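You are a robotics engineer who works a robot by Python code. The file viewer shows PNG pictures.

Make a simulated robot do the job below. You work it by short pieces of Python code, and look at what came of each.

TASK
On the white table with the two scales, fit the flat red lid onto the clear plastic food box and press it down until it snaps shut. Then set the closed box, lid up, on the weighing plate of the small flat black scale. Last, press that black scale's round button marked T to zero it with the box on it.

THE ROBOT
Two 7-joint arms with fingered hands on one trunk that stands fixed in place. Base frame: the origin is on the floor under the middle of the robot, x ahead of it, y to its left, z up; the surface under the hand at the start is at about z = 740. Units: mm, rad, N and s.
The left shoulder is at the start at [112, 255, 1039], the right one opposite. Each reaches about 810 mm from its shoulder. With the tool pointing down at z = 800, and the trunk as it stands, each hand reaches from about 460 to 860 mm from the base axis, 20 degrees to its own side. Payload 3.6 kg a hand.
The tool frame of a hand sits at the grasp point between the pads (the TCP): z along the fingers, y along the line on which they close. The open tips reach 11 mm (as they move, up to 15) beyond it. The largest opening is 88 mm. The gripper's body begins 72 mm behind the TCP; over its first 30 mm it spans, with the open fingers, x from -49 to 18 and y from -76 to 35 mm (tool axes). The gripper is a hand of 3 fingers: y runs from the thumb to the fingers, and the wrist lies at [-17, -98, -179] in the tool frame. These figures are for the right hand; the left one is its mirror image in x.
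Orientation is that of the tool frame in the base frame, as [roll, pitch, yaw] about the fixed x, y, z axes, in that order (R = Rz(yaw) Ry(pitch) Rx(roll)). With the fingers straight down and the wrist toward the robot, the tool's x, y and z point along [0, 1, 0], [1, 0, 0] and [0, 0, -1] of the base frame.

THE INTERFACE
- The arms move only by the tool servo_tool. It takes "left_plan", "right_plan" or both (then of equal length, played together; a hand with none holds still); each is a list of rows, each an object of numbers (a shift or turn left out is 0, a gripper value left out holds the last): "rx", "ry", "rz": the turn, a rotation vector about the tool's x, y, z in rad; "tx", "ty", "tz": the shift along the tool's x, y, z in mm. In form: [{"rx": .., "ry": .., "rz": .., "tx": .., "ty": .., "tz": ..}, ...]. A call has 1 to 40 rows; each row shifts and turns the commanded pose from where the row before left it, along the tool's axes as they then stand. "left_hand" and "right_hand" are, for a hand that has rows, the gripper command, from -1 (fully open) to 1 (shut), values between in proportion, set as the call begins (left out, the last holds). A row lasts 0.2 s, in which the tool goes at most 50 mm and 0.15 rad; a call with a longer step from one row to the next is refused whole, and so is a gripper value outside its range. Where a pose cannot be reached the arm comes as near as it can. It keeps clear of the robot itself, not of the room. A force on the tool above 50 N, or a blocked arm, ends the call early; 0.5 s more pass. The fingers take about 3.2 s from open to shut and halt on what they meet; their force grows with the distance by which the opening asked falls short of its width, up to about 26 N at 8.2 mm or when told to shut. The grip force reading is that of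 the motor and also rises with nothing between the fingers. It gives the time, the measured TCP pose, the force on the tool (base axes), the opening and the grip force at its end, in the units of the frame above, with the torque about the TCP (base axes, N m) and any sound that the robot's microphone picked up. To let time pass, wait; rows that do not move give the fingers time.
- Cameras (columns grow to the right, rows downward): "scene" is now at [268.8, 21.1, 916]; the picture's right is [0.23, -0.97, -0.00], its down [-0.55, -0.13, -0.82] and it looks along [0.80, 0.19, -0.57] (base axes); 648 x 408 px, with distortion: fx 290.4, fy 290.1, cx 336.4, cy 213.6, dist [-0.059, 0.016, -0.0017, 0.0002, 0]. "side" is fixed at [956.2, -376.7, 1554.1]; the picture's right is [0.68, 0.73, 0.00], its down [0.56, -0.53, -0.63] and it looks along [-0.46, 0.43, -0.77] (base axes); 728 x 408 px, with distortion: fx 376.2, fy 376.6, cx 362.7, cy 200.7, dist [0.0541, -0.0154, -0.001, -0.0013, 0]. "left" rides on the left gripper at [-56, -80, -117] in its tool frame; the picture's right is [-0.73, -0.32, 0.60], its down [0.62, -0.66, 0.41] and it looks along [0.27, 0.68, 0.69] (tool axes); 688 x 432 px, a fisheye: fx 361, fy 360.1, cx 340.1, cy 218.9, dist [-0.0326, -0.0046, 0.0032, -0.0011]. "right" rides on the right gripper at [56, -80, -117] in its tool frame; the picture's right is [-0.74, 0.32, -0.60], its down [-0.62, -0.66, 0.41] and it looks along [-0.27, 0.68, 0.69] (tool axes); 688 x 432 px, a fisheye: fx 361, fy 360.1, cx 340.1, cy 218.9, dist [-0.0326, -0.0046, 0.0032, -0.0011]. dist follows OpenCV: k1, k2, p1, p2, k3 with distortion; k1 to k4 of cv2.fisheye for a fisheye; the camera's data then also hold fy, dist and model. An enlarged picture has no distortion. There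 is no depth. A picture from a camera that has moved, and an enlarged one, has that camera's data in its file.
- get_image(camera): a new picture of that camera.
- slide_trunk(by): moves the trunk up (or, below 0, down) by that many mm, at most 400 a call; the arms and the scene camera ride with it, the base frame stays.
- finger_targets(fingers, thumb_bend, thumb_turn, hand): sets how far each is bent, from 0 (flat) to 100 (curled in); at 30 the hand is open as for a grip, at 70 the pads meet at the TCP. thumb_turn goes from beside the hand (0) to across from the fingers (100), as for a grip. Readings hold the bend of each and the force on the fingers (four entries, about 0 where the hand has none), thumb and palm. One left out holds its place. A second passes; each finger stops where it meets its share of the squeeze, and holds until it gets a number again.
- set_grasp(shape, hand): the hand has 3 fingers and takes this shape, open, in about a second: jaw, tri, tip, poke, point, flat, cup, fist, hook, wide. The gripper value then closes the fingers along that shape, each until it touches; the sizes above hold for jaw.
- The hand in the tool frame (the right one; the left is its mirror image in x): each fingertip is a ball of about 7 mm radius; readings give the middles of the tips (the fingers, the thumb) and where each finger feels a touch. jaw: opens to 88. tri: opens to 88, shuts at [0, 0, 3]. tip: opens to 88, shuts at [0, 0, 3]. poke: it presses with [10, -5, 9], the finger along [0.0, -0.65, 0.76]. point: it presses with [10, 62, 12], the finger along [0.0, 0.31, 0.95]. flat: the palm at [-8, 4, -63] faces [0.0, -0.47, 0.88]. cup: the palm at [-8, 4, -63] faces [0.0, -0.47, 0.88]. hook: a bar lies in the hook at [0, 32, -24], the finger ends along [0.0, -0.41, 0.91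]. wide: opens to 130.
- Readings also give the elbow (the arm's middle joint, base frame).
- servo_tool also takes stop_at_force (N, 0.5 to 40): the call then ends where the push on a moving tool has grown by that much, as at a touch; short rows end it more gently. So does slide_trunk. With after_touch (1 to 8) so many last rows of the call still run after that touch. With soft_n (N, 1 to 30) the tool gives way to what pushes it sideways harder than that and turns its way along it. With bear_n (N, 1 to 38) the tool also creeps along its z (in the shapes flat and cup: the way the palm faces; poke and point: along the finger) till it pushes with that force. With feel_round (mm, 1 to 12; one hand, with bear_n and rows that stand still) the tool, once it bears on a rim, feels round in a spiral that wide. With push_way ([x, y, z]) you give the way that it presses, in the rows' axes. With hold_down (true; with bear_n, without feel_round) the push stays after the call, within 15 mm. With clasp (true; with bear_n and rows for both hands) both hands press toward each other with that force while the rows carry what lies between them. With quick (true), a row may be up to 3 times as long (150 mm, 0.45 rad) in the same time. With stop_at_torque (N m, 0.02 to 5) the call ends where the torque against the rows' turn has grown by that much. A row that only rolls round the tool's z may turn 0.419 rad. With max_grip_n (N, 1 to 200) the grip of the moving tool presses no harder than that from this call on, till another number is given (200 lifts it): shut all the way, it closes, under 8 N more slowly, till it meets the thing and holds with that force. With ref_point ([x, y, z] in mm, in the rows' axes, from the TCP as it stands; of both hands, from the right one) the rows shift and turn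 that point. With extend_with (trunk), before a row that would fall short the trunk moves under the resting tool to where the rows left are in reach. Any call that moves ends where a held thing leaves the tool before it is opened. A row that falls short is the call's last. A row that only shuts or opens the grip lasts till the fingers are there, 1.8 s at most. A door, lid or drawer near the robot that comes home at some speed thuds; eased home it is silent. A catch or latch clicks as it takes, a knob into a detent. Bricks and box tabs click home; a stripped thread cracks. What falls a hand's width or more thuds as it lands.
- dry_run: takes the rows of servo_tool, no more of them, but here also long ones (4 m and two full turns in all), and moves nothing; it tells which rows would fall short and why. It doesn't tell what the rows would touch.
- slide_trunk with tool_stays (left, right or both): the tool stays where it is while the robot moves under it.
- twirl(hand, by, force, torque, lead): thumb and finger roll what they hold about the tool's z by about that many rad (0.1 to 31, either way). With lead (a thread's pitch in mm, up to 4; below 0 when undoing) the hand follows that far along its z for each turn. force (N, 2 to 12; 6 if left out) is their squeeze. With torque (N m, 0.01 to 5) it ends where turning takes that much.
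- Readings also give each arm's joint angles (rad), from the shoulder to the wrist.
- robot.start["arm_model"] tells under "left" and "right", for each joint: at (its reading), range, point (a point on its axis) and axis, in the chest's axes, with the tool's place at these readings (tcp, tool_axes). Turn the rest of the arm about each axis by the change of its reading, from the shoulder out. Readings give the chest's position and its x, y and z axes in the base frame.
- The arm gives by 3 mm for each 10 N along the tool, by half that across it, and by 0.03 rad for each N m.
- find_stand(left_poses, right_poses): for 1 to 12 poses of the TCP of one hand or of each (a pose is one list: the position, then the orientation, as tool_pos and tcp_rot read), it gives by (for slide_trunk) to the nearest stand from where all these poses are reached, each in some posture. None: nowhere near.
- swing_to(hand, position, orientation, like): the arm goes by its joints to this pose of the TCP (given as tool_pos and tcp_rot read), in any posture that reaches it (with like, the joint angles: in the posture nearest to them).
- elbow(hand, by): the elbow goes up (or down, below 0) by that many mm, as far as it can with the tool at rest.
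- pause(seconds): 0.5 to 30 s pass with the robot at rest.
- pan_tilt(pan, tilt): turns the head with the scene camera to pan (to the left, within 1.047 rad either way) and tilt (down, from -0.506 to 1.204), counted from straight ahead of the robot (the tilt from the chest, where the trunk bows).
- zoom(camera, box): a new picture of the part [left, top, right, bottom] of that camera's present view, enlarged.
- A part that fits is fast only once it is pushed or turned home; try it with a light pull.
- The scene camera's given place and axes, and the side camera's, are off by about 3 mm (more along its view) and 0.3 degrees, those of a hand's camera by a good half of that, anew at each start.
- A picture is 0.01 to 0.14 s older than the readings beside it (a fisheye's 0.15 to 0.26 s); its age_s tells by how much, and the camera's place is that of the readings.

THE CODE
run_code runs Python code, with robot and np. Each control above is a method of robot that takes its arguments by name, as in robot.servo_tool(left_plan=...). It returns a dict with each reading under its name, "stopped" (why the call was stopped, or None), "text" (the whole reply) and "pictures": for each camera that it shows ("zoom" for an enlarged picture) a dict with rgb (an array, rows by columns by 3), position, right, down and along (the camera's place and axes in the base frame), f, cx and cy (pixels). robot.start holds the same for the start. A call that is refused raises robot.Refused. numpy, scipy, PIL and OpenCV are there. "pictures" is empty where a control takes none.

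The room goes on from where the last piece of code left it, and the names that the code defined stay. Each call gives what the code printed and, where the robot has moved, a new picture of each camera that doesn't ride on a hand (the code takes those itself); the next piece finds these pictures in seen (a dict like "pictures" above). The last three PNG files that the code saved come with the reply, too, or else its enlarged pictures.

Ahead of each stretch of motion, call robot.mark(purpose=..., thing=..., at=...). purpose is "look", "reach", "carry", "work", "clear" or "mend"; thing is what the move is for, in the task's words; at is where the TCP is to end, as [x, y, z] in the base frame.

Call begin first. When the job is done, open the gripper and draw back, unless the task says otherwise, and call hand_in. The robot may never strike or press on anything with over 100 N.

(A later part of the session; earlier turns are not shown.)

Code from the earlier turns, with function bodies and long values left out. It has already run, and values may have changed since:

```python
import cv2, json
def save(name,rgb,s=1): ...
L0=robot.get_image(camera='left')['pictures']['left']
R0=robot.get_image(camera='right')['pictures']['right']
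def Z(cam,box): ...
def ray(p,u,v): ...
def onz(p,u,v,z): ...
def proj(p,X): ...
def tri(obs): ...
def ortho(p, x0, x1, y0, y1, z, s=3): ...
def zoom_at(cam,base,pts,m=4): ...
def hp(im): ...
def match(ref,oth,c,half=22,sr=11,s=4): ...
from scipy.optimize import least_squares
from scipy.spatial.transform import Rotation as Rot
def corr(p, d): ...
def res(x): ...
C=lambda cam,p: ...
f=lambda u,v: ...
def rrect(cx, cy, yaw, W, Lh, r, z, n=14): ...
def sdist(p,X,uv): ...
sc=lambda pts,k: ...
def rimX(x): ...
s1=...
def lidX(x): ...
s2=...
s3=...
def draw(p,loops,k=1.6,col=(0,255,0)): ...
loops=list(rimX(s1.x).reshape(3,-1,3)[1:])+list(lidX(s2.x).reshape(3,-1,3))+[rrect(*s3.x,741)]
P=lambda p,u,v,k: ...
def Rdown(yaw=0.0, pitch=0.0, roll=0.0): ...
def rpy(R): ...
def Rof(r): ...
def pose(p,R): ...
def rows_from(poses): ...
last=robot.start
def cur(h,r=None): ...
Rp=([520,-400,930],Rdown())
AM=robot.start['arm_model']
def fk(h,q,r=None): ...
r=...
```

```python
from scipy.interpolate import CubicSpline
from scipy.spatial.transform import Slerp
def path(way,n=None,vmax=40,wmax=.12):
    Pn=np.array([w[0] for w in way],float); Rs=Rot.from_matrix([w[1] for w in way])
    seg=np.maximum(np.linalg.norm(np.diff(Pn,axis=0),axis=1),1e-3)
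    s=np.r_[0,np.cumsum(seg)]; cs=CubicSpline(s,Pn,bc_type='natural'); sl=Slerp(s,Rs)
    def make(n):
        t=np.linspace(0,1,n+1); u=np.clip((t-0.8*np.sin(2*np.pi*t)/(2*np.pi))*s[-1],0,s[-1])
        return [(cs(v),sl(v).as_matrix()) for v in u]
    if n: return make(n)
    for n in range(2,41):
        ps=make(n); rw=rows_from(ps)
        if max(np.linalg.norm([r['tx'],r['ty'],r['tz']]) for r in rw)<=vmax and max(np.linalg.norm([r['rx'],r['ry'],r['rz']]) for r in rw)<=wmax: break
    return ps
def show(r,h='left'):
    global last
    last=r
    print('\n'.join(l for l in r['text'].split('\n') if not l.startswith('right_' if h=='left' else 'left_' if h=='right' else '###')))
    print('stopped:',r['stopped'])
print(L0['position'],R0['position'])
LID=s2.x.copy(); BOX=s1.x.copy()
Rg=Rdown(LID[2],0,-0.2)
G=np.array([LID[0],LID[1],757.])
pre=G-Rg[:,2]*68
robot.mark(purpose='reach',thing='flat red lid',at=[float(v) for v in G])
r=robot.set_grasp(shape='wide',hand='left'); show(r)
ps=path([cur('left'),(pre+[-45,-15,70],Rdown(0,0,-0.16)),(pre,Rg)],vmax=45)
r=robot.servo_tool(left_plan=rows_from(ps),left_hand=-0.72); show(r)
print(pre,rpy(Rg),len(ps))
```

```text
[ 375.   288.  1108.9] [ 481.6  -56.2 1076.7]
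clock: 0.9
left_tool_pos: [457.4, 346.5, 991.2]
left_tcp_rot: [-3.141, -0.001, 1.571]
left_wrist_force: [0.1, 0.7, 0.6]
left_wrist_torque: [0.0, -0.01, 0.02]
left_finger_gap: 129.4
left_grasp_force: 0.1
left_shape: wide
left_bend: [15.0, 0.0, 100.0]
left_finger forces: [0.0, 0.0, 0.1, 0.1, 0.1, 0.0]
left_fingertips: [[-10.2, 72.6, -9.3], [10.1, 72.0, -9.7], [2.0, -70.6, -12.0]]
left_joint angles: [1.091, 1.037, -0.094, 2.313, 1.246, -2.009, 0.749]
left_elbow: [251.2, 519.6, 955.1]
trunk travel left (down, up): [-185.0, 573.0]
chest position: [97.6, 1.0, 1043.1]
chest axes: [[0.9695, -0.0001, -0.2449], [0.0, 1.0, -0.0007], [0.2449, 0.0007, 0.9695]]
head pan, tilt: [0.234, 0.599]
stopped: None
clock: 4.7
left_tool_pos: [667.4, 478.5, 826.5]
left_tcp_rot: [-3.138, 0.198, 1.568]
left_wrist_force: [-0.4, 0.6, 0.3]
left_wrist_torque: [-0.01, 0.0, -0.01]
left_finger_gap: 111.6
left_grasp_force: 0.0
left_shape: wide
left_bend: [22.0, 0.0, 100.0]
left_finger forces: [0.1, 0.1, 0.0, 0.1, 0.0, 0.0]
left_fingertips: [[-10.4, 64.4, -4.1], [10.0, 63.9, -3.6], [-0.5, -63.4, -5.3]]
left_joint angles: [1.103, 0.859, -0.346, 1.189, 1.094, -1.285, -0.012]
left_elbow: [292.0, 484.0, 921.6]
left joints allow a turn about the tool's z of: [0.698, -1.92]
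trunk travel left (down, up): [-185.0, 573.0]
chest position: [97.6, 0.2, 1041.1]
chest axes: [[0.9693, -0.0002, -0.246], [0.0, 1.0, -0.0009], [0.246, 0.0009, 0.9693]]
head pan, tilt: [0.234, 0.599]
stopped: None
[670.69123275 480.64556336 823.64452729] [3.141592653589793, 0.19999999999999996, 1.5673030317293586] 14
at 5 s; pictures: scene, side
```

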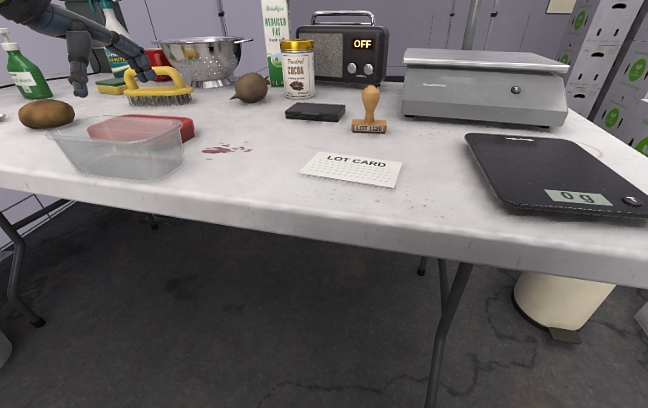

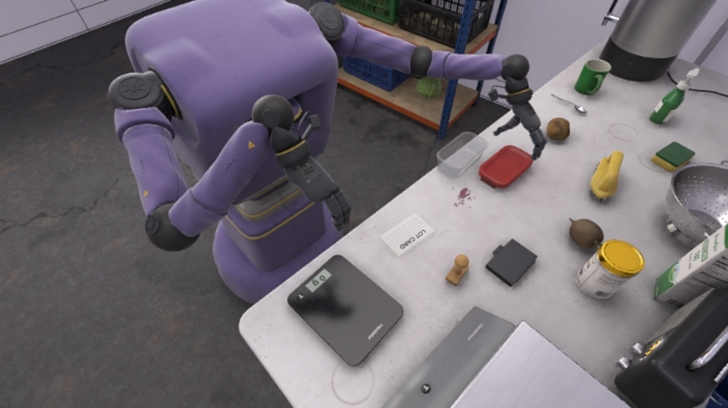

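```python
def tips(h='left'):
    p,R=cur(h); return np.array(last[h+'_fingertips'])@R.T+p
def ball(p,c,r=7):
    d=c-p['position']; d/=np.linalg.norm(d); u=np.cross(d,[0,0,1]);u/=np.linalg.norm(u);v=np.cross(d,u)
    a=np.linspace(0,2*np.pi,30); return c+r*(np.outer(np.cos(a),u)+np.outer(np.sin(a),v))
T=tips(); print(T)
L1=robot.get_image(camera='left')['pictures']['left']
p,R=cur('left'); print(R.T@(L1['position']-p))
za=C('side',Z('side',[470,95,560,190])); zb=C('scene',Z('scene',[50,20,200,150]))
save('a.png',draw(za,[ball(za,t) for t in T]+loops,2))
save('b.png',draw(zb,[ball(zb,t) for t in T]+loops,2))
l1=C('left',L1)
def dense(X,m=8):
    Y=np.roll(X,-1,0); return np.concatenate([X[:,None]+(Y-X)[:,None]*np.linspace(0,1,m,endpoint=False)[None,:,None]]).reshape(-1,3)
save('c.png',draw(l1,[ball(l1,t) for t in T]+[dense(x) for x in loops],2))
```

```text
[[731.78767681 468.88409839 832.33879367]
 [731.34154208 488.78884724 827.83746753]
 [604.02136773 479.27435421 832.01809273]]
[ -57.26805662  -82.52967731 -117.23545562]
at 5 s; pictures: a.png, b.png, c.png
```

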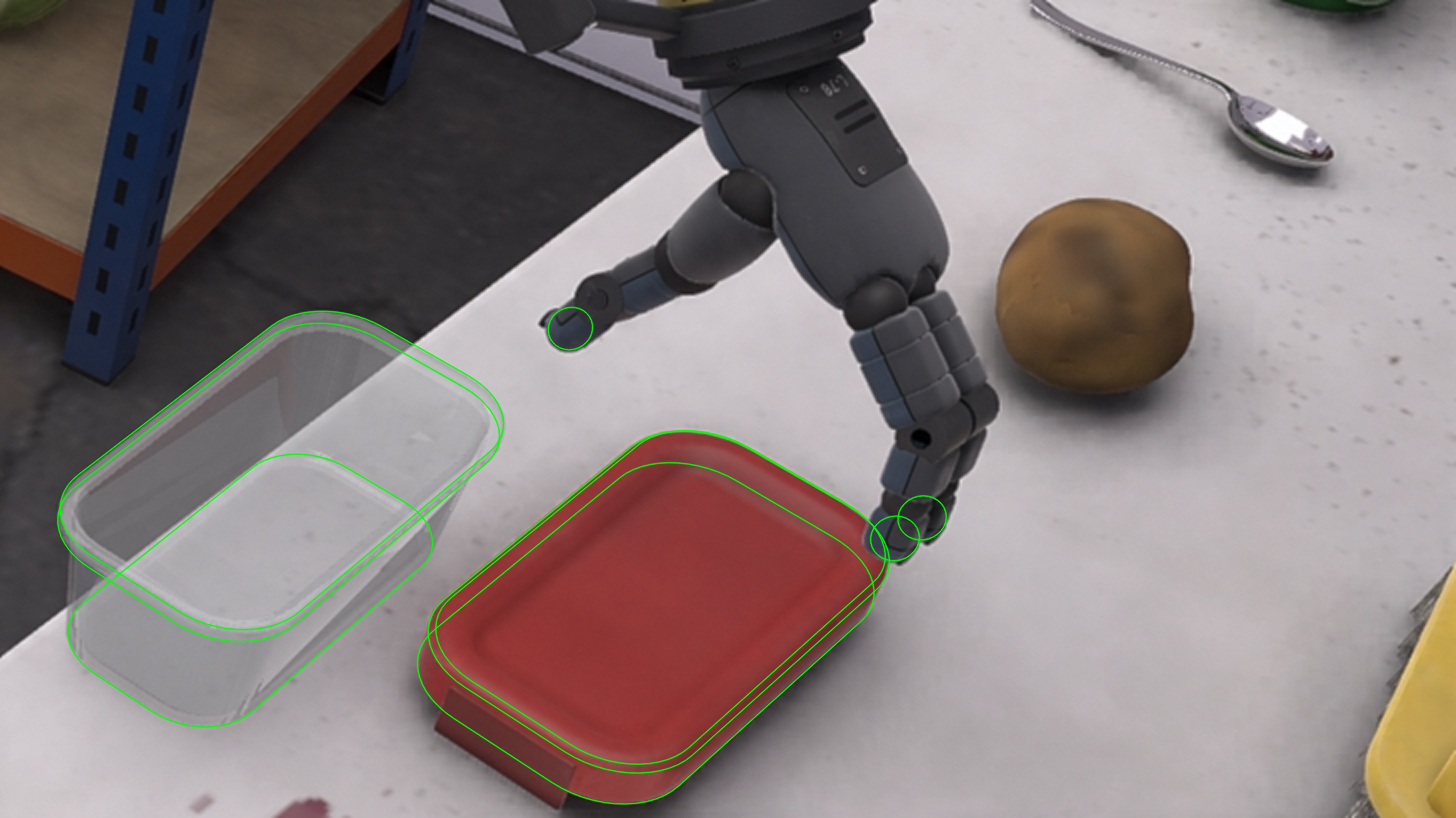

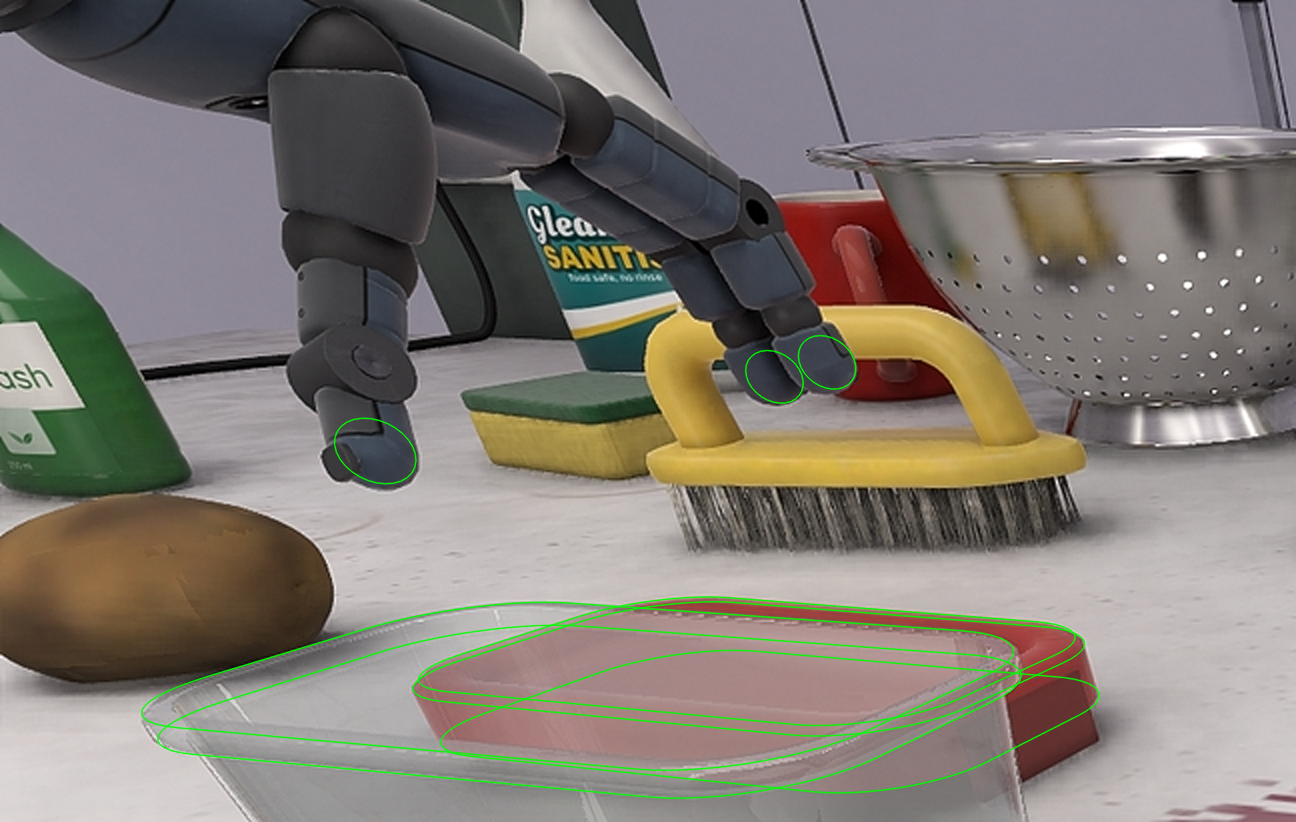

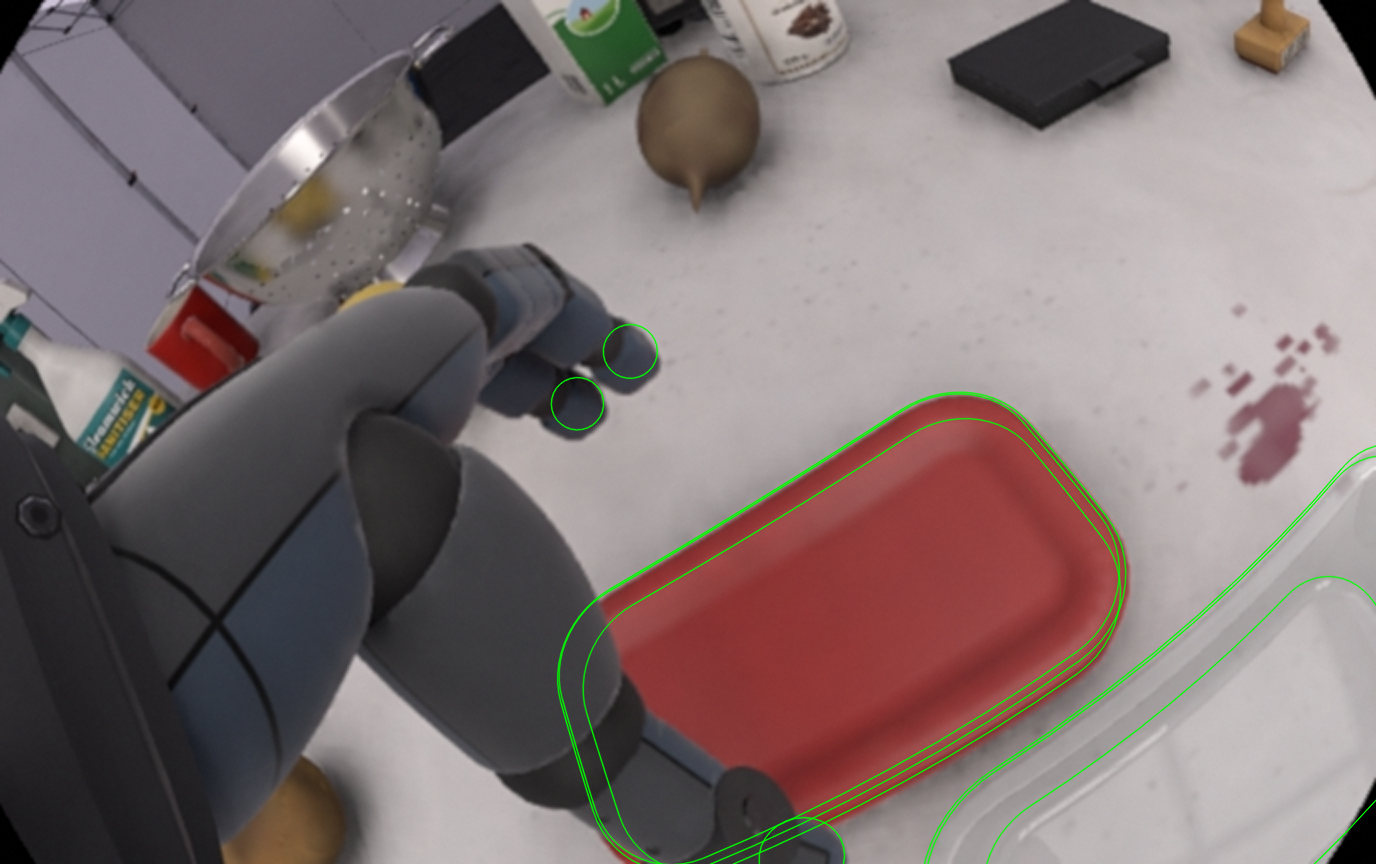

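```python
p,R=cur('left')
for n,o in (('thumb IP',[P(za,596,297,2),P(zb,372,360,2)]),('thumb MCP',[P(za,682,266,2),P(zb,350,245,2)]),('thumb base',[P(za,745,200,2),P(zb,342,65,2)]),('idx DIP',[P(za,902,503,2),P(zb,793,315,2)]),('idx PIP',[P(za,920,438,2),P(zb,757,211,2)]),('idx MCP',[P(za,876,305,2),P(zb,572,115,2)])):
    X,e=tri(o); print(n,(R.T@(X-p)).round(1),np.round(e,1))
print(last['left_fingertips'])
print(robot.dry_run(left_plan=[{'tx':0}])['text'])
save('dummy.png',np.zeros((4,4,3)))
```

```text
thumb IP [ -7.3 -57.2 -23. ] [0.3 0.3]
thumb MCP [  1.  -39.2 -44.7] [1.8 1.8]
thumb base [ -9.7 -26.3 -78.6] [0.9 0.9]
idx DIP [-10.5  61.  -16.5] [0.7 0.7]
idx PIP [-18.1  58.  -41.8] [0.3 0.3]
idx MCP [ -9.   24.9 -67.7] [0. 0.]
[[-10.4, 64.4, -4.1], [10.0, 63.9, -3.6], [-0.5, -63.4, -5.3]]
every row is in reach
left fingertips at the last pose, as now bent (base frame): [[732.0, 470.0, 831.0], [732.0, 489.0, 827.0], [605.0, 480.0, 831.0]]
at 5 s; pictures: scene, side
```

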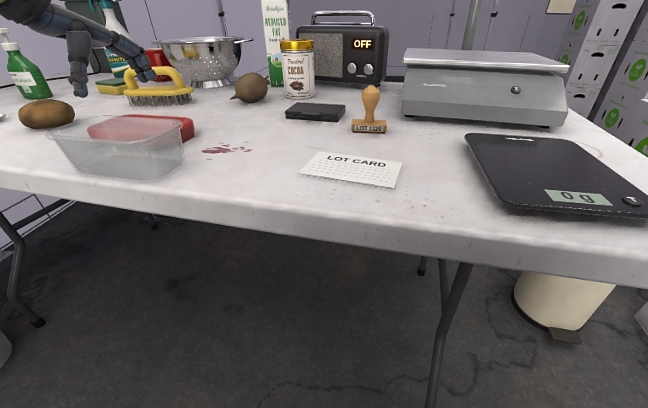

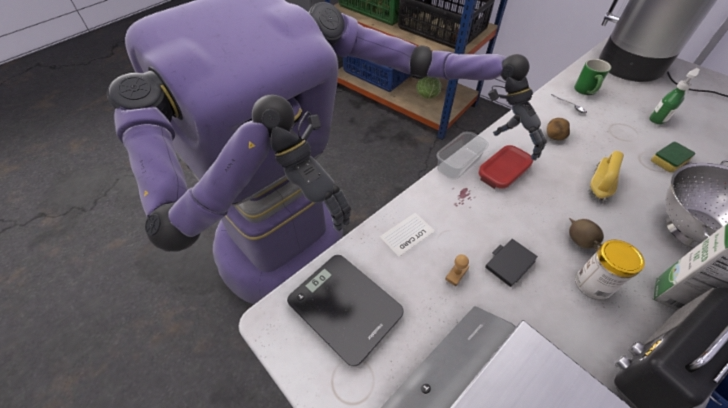

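```python
G=np.array([670.3,467.8,757.5])
p,R=cur('left')
ps=path([(p,Rg),([670.6,477.5,795],Rg),(G,Rg)],vmax=18)
r=robot.servo_tool(left_plan=rows_from(ps)); show(r)
if np.linalg.norm(cur('left')[0]-G)<2.5 and np.linalg.norm(r['left_wrist_force'])<3:
    r=robot.servo_tool(left_plan=[{'tx':0}],left_hand=1); show(r)
T=tips(); print(T)
za=C('side',Z('side',[450,110,550,195])); zb=C('scene',Z('scene',[50,70,200,180]))
l1=C('left',robot.get_image(camera='left')['pictures']['left'])
save('a.png',draw(za,[ball(za,t) for t in T]+loops,2))
save('b.png',draw(zb,[ball(zb,t) for t in T]+loops,2))
save('c.png',draw(l1,[ball(l1,t) for t in T]+[dense(x) for x in loops],2))
```

```text
clock: 6.4
left_tool_pos: [670.9, 466.7, 755.6]
left_tcp_rot: [-3.138, 0.198, 1.568]
left_wrist_force: [0.2, 1.1, -0.4]
left_wrist_torque: [0.01, 0.01, -0.02]
left_finger_gap: 111.6
left_grasp_force: 0.1
left_shape: wide
left_bend: [22.0, 0.0, 100.0]
left_finger forces: [0.0, 0.0, 0.0, 0.0, 0.1, 0.0]
left_fingertips: [[-10.4, 64.4, -4.1], [10.0, 63.9, -3.6], [-0.5, -63.4, -5.3]]
left_joint angles: [0.998, 0.798, -0.351, 1.131, 1.068, -1.141, -0.054]
left_elbow: [288.3, 471.6, 893.8]
left joints allow a turn about the tool's z of: [0.698, -1.92]
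trunk travel left (down, up): [-185.0, 573.0]
chest position: [97.7, 0.2, 1041.1]
chest axes: [[0.9692, -0.0002, -0.2461], [0.0, 1.0, -0.0008], [0.2461, 0.0008, 0.9692]]
head pan, tilt: [0.234, 0.599]
stopped: None
clock: 8.5
left_tool_pos: [670.5, 466.7, 756.1]
left_tcp_rot: [-3.138, 0.198, 1.568]
left_wrist_force: [-0.9, -0.2, 1.3]
left_mean force: [0.12, 0.14, 0.32]
left_wrist_torque: [-0.02, 0.06, -0.01]
left_finger_gap: 95.8
left_grasp_force: 25.9
left_shape: wide
left_bend: [30.0, 17.0, 96.0]
left_finger forces: [13.1, 17.1, 0.0, 0.0, 30.4, 0.1]
left_fingertips: [[-10.1, 51.9, 2.8], [10.1, 52.0, 1.7], [-1.1, -55.7, -0.8]]
left_touch: [[-10.1, 47.9, -1.1], [9.2, 46.8, -12.1], [-0.8, -50.0, -9.1]]
left_joint angles: [1.0, 0.798, -0.351, 1.129, 1.068, -1.143, -0.056]
left_elbow: [287.2, 471.8, 892.8]
left joints allow a turn about the tool's z of: [0.698, -1.92]
trunk travel left (down, up): [-185.0, 573.0]
chest position: [97.4, 0.1, 1041.1]
chest axes: [[0.9693, -0.0002, -0.2459], [0.0, 1.0, -0.0008], [0.2459, 0.0008, 0.9693]]
head pan, tilt: [0.234, 0.599]
stopped: None
[[722.360069   456.06481607 755.15866785]
 [722.52000683 476.08608624 752.263299  ]
 [614.8009856  465.97397095 757.29694479]]
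at 9 s; pictures: scene, side, a.png, b.png, c.png
```

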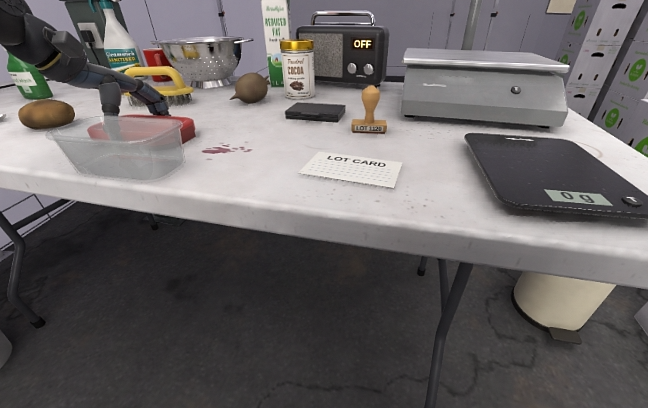

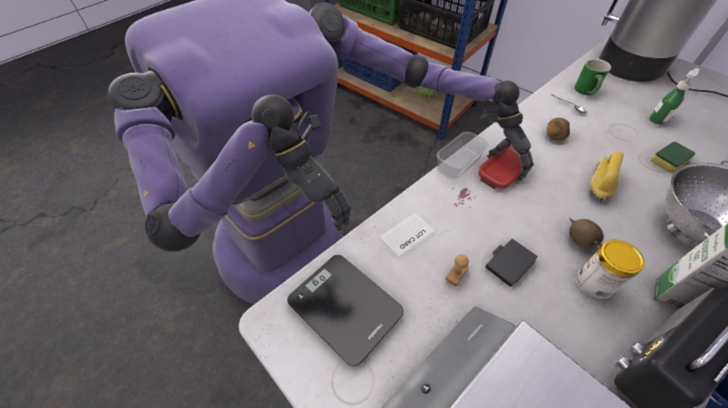

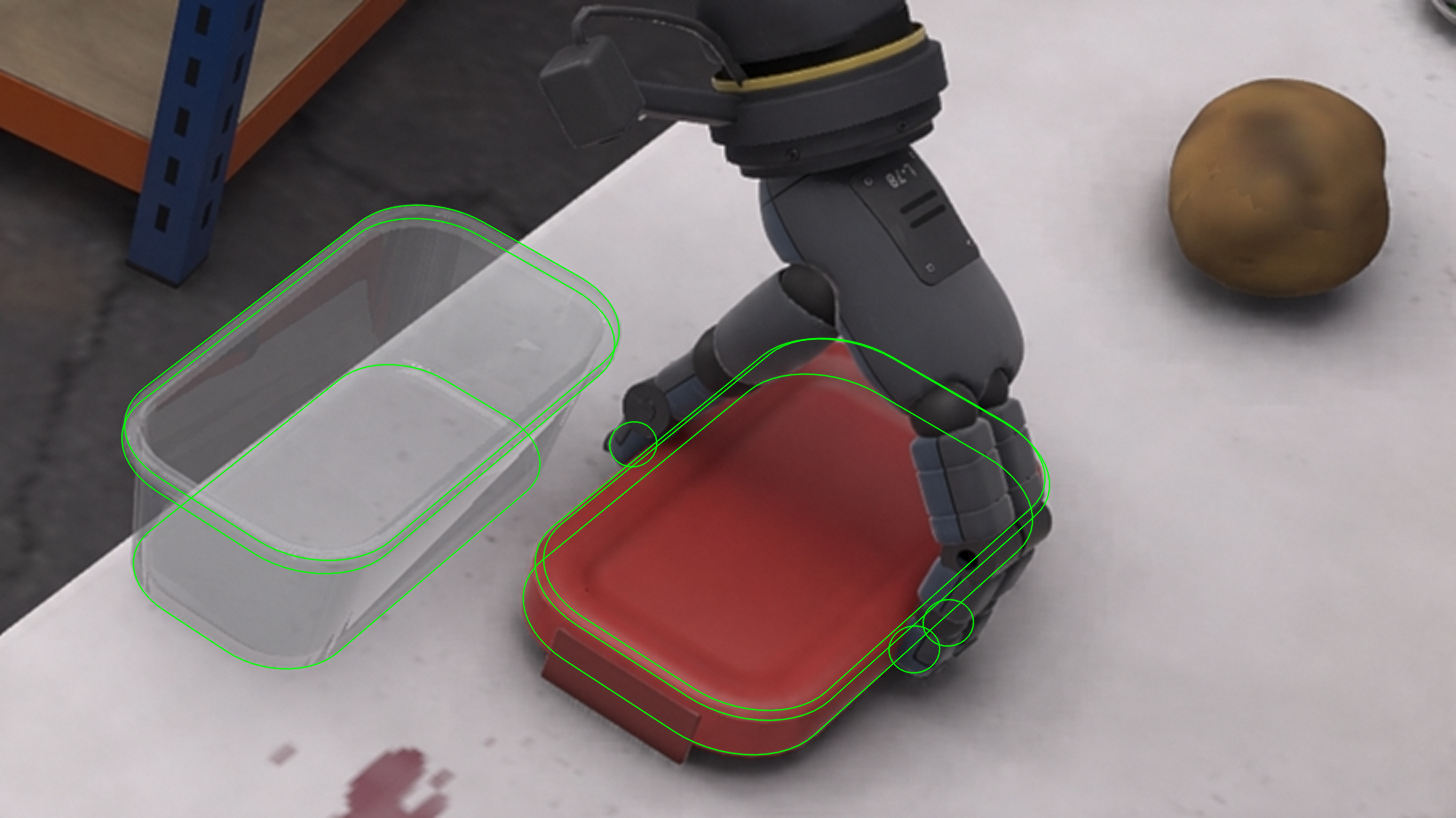

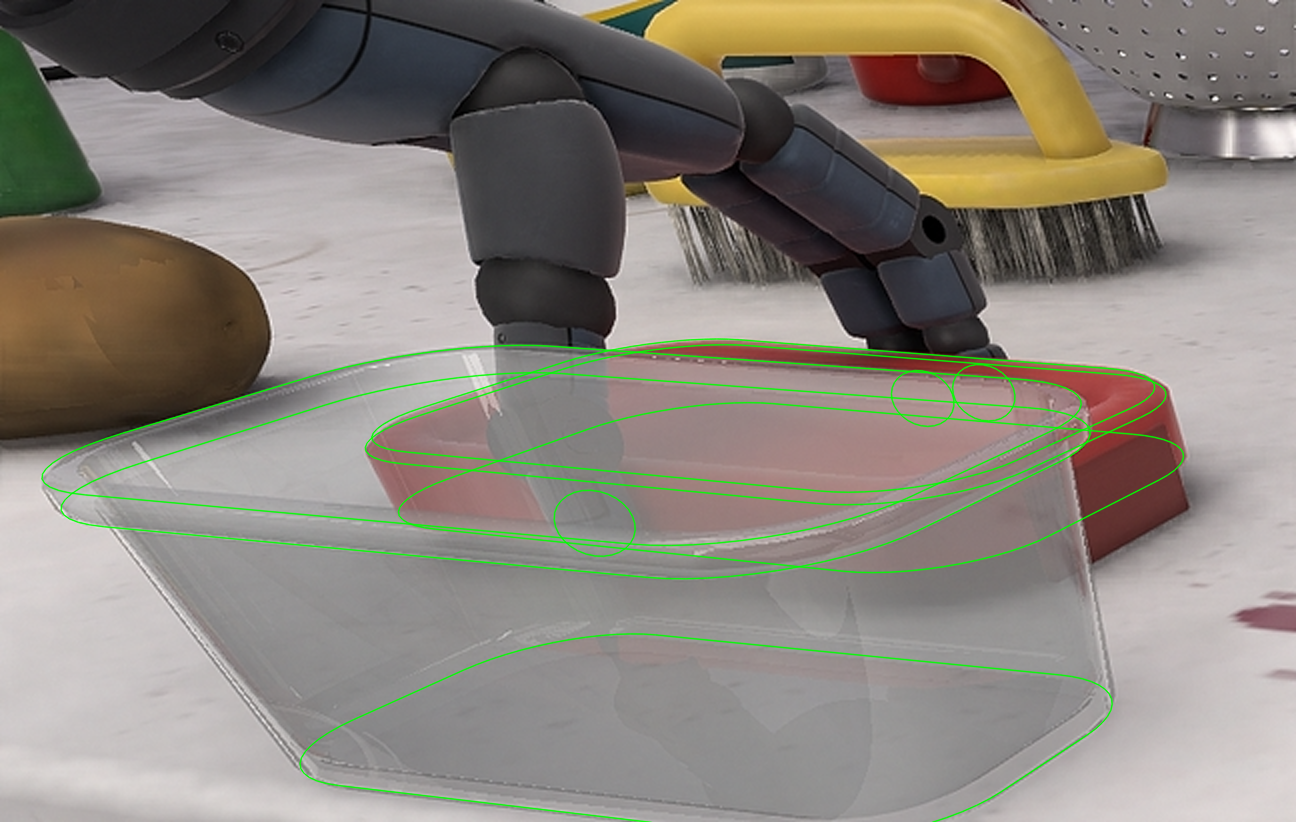

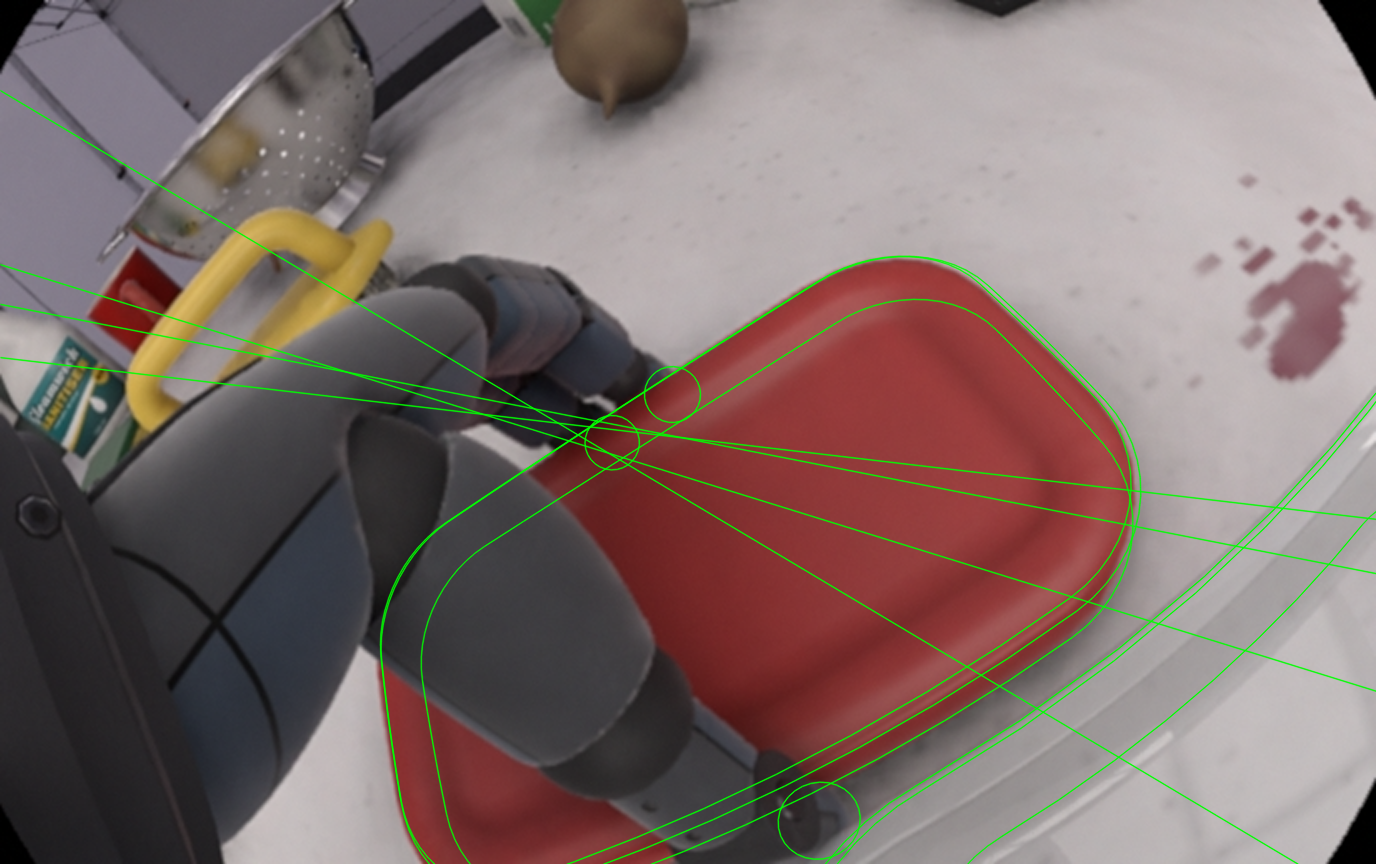

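```python
pG,RG=cur('left'); Lgrip=l1
dyaw=BOX[2]-LID[2]; Rz=lambda a:Rot.from_euler('z',a).as_matrix()
Rb=Rz(dyaw)@Rg
H=np.array([BOX[0]-0.1,BOX[1]-0.4,825.])
robot.mark(purpose='carry',thing='flat red lid',at=[float(H[0]),float(H[1]),795.])
ps=path([(pG,Rg),([671,475,795],Rg),([655,468,834],Rg),([598,418,846],Rb),(H,Rb)],vmax=26)
print(np.array([q[0] for q in ps]).round(0))
r=robot.servo_tool(left_plan=rows_from(ps)); show(r)
def lid_now():
    p,R=cur('left'); return (lidX(LID)-pG)@RG@R.T+p
def pics(loops,sb=[420,105,510,190],cb=[30,60,200,190]):
    global za,zb,l1
    za=C('side',Z('side',sb)); zb=C('scene',Z('scene',cb)); l1=C('left',robot.get_image(camera='left')['pictures']['left'])
    save('a.png',draw(za,loops,2)); save('b.png',draw(zb,loops,2)); save('c.png',draw(l1,[dense(x) for x in loops],2))
rim=list(rimX(BOX).reshape(3,-1,3)[2:])
pics(rim+list(lid_now().reshape(3,-1,3)[1:]))
```

```text
[[670. 467. 756.]
 [671. 468. 759.]
 [671. 469. 764.]
 [672. 471. 772.]
 [672. 474. 785.]
 [670. 475. 802.]
 [662. 473. 823.]
 [649. 463. 840.]
 [631. 448. 849.]
 [612. 430. 849.]
 [595. 416. 845.]
 [582. 405. 839.]
 [573. 398. 833.]
 [567. 394. 829.]
 [564. 391. 827.]
 [562. 390. 825.]]
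clock: 11.9
left_tool_pos: [563.0, 393.0, 826.0]
left_tcp_rot: [-3.139, 0.2, 1.589]
left_wrist_force: [0.0, 0.5, -0.7]
left_wrist_torque: [-0.06, 0.02, -0.01]
left_finger_gap: 90.3
left_grasp_force: 26.1
left_shape: wide
left_bend: [29.0, 34.0, 97.0]
left_finger forces: [12.4, 20.5, 0.1, 0.1, 31.0, 0.0]
left_fingertips: [[-10.2, 52.6, 3.2], [10.8, 52.9, 2.9], [0.3, -56.9, -0.1]]
left_touch: [[-10.2, 48.0, -1.3], [9.8, 48.1, -11.9], [0.1, -50.1, -6.9]]
left_joint angles: [0.648, 1.065, -0.19, 1.901, 1.082, -1.281, 0.487]
left_elbow: [201.5, 524.4, 909.5]
left joints allow a turn about the tool's z of: [3.142, -2.618]
trunk travel left (down, up): [-185.0, 573.0]
chest position: [97.4, 1.2, 1040.9]
chest axes: [[0.9695, -0.0002, -0.2452], [0.0, 1.0, -0.0009], [0.2452, 0.0009, 0.9695]]
head pan, tilt: [0.234, 0.599]
stopped: None
at 12 s; pictures: scene, side, a.png, b.png, c.png
```

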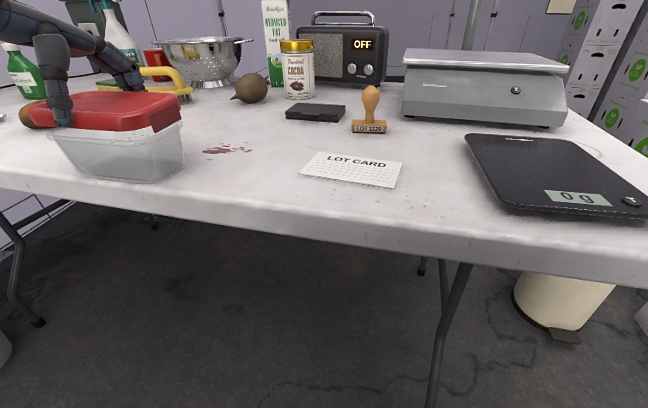

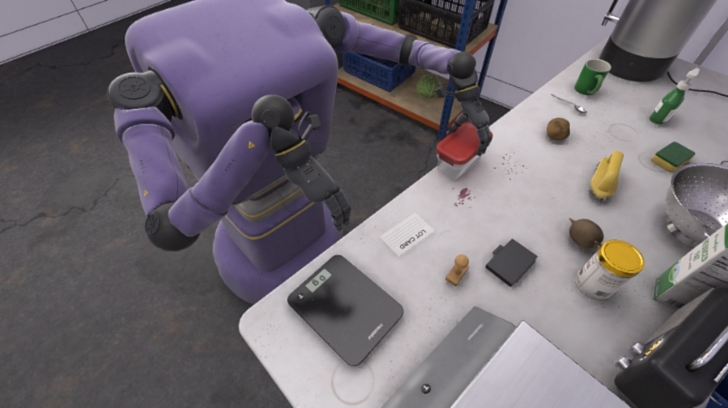

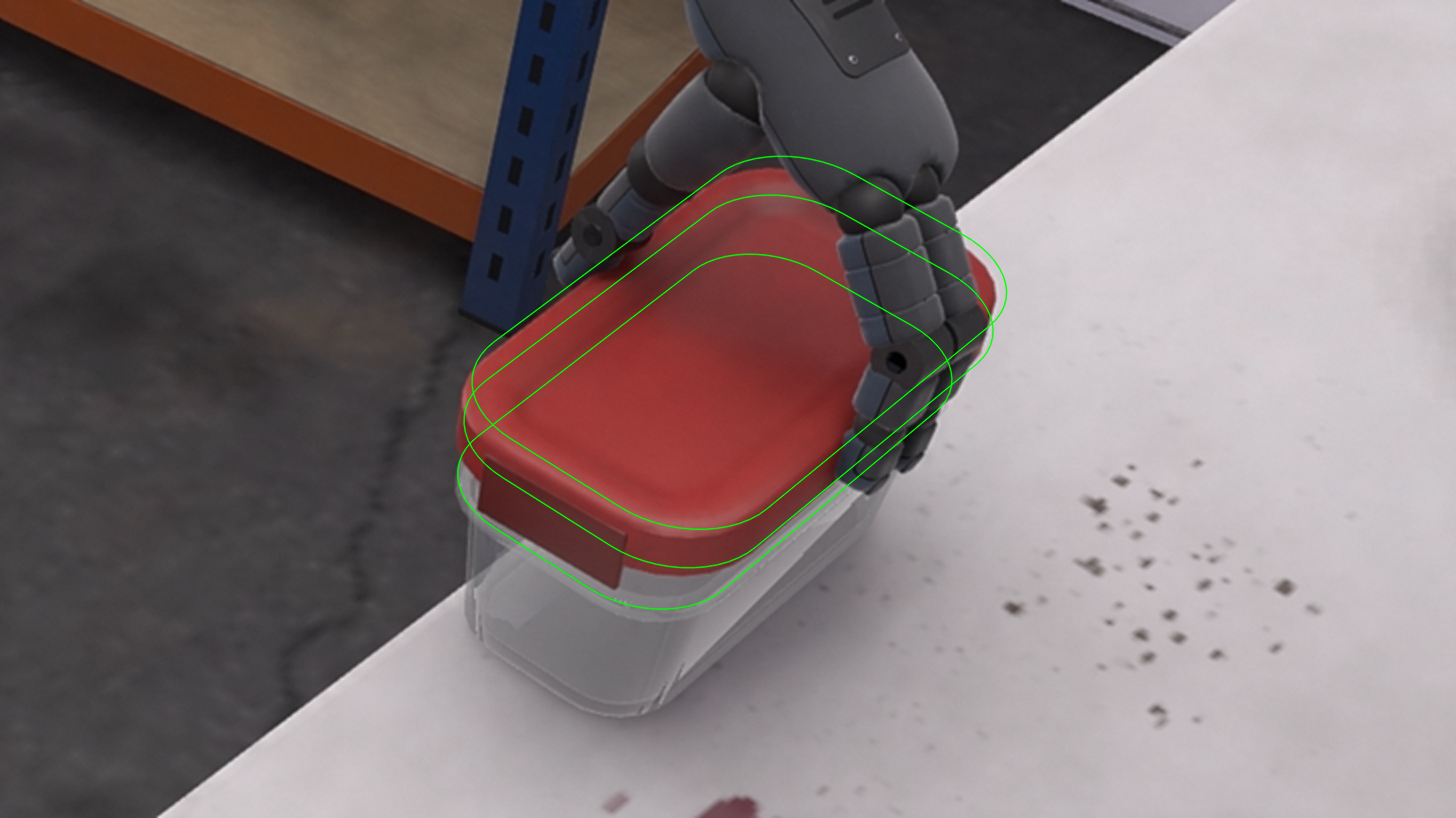

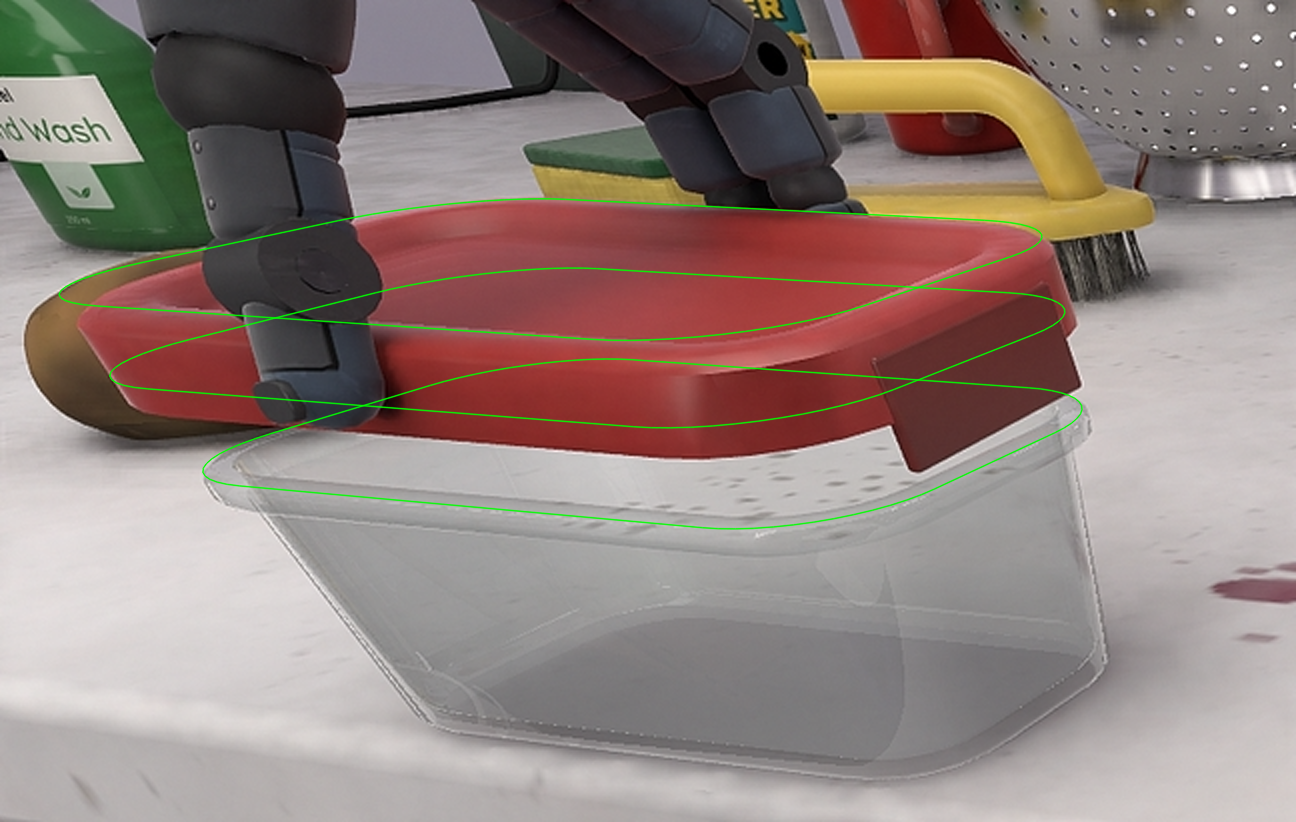

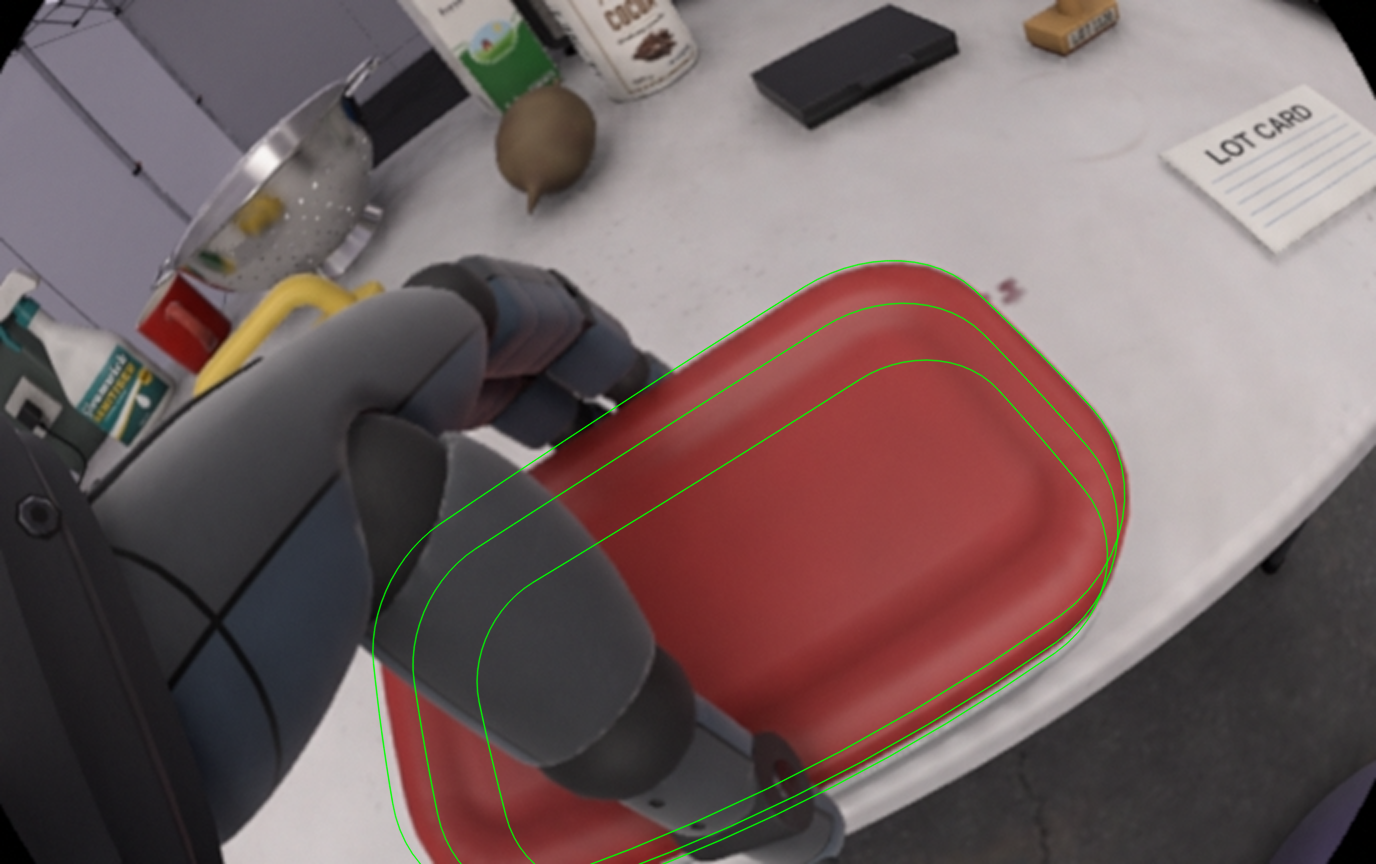

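```python
LOC=lidX(np.r_[0,0,0,LID[3:6],LID[6]-LID[6],LID[7]-LID[6],LID[8]])   # origin: centre of lid top
TAB=np.array([[sx*24.6,-85.0+dy,z] for sx in(-1,1) for dy in (0,2) for z in (-5.5,-26.6)])
def place(x,X=LOC): return X@Rot.from_rotvec(x[3:6]).as_matrix().T+x[:3]
def red_edges(p,excl=(),k=2):
    im=cv2.GaussianBlur(np.asarray(p['rgb']).astype(np.float32),(0,0),.7)
    im=cv2.resize(im,None,fx=k,fy=k,interpolation=cv2.INTER_CUBIC)
    m=((im[...,0]-im[...,1]>38)&(np.abs(im[...,1]-im[...,2])<14)).astype(np.uint8)
    cs,_=cv2.findContours(m,cv2.RETR_EXTERNAL,cv2.CHAIN_APPROX_NONE)
    q=np.vstack([c[:,0] for c in cs if len(c)>60]).astype(float)[::3]
    keep=(q[:,0]>3)&(q[:,1]>3)&(q[:,0]<m.shape[1]-4)&(q[:,1]<m.shape[0]-4)
    for l,t,r_,b in excl: keep&=~((q[:,0]>l)&(q[:,0]<r_)&(q[:,1]>t)&(q[:,1]<b))
    return (q[keep]+.5)/k-.5
def fit_lid(obs,x0):
    x=np.array(x0,float)
    for gate in (6,2.5,1.2):
        ob=[(p,uv[np.abs(sdist(p,place(x),uv))<gate]) for p,uv in obs]
        s=least_squares(lambda x:np.concatenate([sdist(p,place(x),uv) for p,uv in ob]),x,loss='soft_l1',f_scale=.3,x_scale=[1,1,1,.01,.01,.01]); x=s.x
    print('lid',x[:3].round(2),x[3:].round(4),[len(u) for _,u in ob],np.abs(s.fun).mean().round(3))
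    return x,ob
ea=red_edges(za,[(560,150,730,290),(790,150,975,500),(470,450,630,600)])
eb=red_edges(zb,[(195,200,400,440),(700,150,870,230),(880,340,1090,480)])
p,R=cur('left')
xl,ob=fit_lid([(za,ea),(zb,eb)],np.r_[p+[0,0,9.7],0,0,.02])
print('tab check',tri([P(za,617,588,2),P(zb,1081,386,2)]),tri([P(za,478,511,2),P(zb,918,472,2)]),place(xl,TAB)[[5,1]])
# box in the same pictures
bo=[(za,sc([(464,612),(478,643),(520,672),(570,704),(610,717),(645,712),(700,675)],2)),(zb,sc([(435,728),(470,738),(600,752),(800,773),(880,780),(950,770),(1000,746),(1090,686),(1107,660)],2))]
ro=[(zb,sc([(203,476),(225,457),(270,437),(222,505),(300,517),(500,536),(700,554),(760,555),(1089,420),(1086,436),(1078,400)],2)),(za,sc([(455,490),(462,510),(660,622),(700,616)],2))]
print([sdist(p_,rrect(*s3.x,741),uv).round(1) for p_,uv in bo],[sdist(p_,rimX(BOX),uv).round(1) for p_,uv in ro])
def drawfit(p,uv,x):
    im=draw(p,list(place(x).reshape(3,-1,3)[1:])+list(rimX(BOX).reshape(3,-1,3)[1:])+[rrect(*s3.x,741)],2)
    for u,v in (uv+.5)*2-.5: cv2.circle(im,(int(u),int(v)),1,(0,0,255),-1)
    return im
save('a.png',drawfit(*ob[0],xl)); save('b.png',drawfit(*ob[1],xl))
print(robot.dry_run(left_plan=[{'tx':0}])['text'],tips())
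```

```text
lid [561.78 391.12 832.42] [ 0.0038 -0.0367  0.0226] [169, 439] 0.195
tab check (array([590.5990115 , 307.49446203, 806.64055839]), [0.4368480872893184, 0.43684808728941676]) (array([541.30310011, 305.90971994, 804.02719106]), [0.127901251932204, 0.12790125193216137]) [[589.25877029 306.80524539 806.45067395]
 [540.10451907 305.69697934 804.64199115]]
[array([ 0.7,  0.2, -0.5, -0.4,  0.2, -0.4, -0.1]), array([ 0.2,  1.1,  0.8,  0.2,  0.7,  1.3,  0.3,  0. , -0.1])] [array([ 0.4, -1.3, -0.8,  0.3,  0.1,  0.2,  0. , -0.2,  0.7, -0.5,  0.1]), array([-0.1, -0.3,  0.1,  0.6])]
every row is in reach
left fingertips at the last pose, as now bent (base frame): [[616.0, 382.0, 823.0], [615.0, 402.0, 819.0], [506.0, 390.0, 825.0]] [[615.77684481 383.29956015 824.75656963]
 [615.70185333 403.94245948 820.87777038]
 [506.10363069 392.30741444 826.18298674]]
at 12 s; pictures: scene, side, a.png, b.png
```

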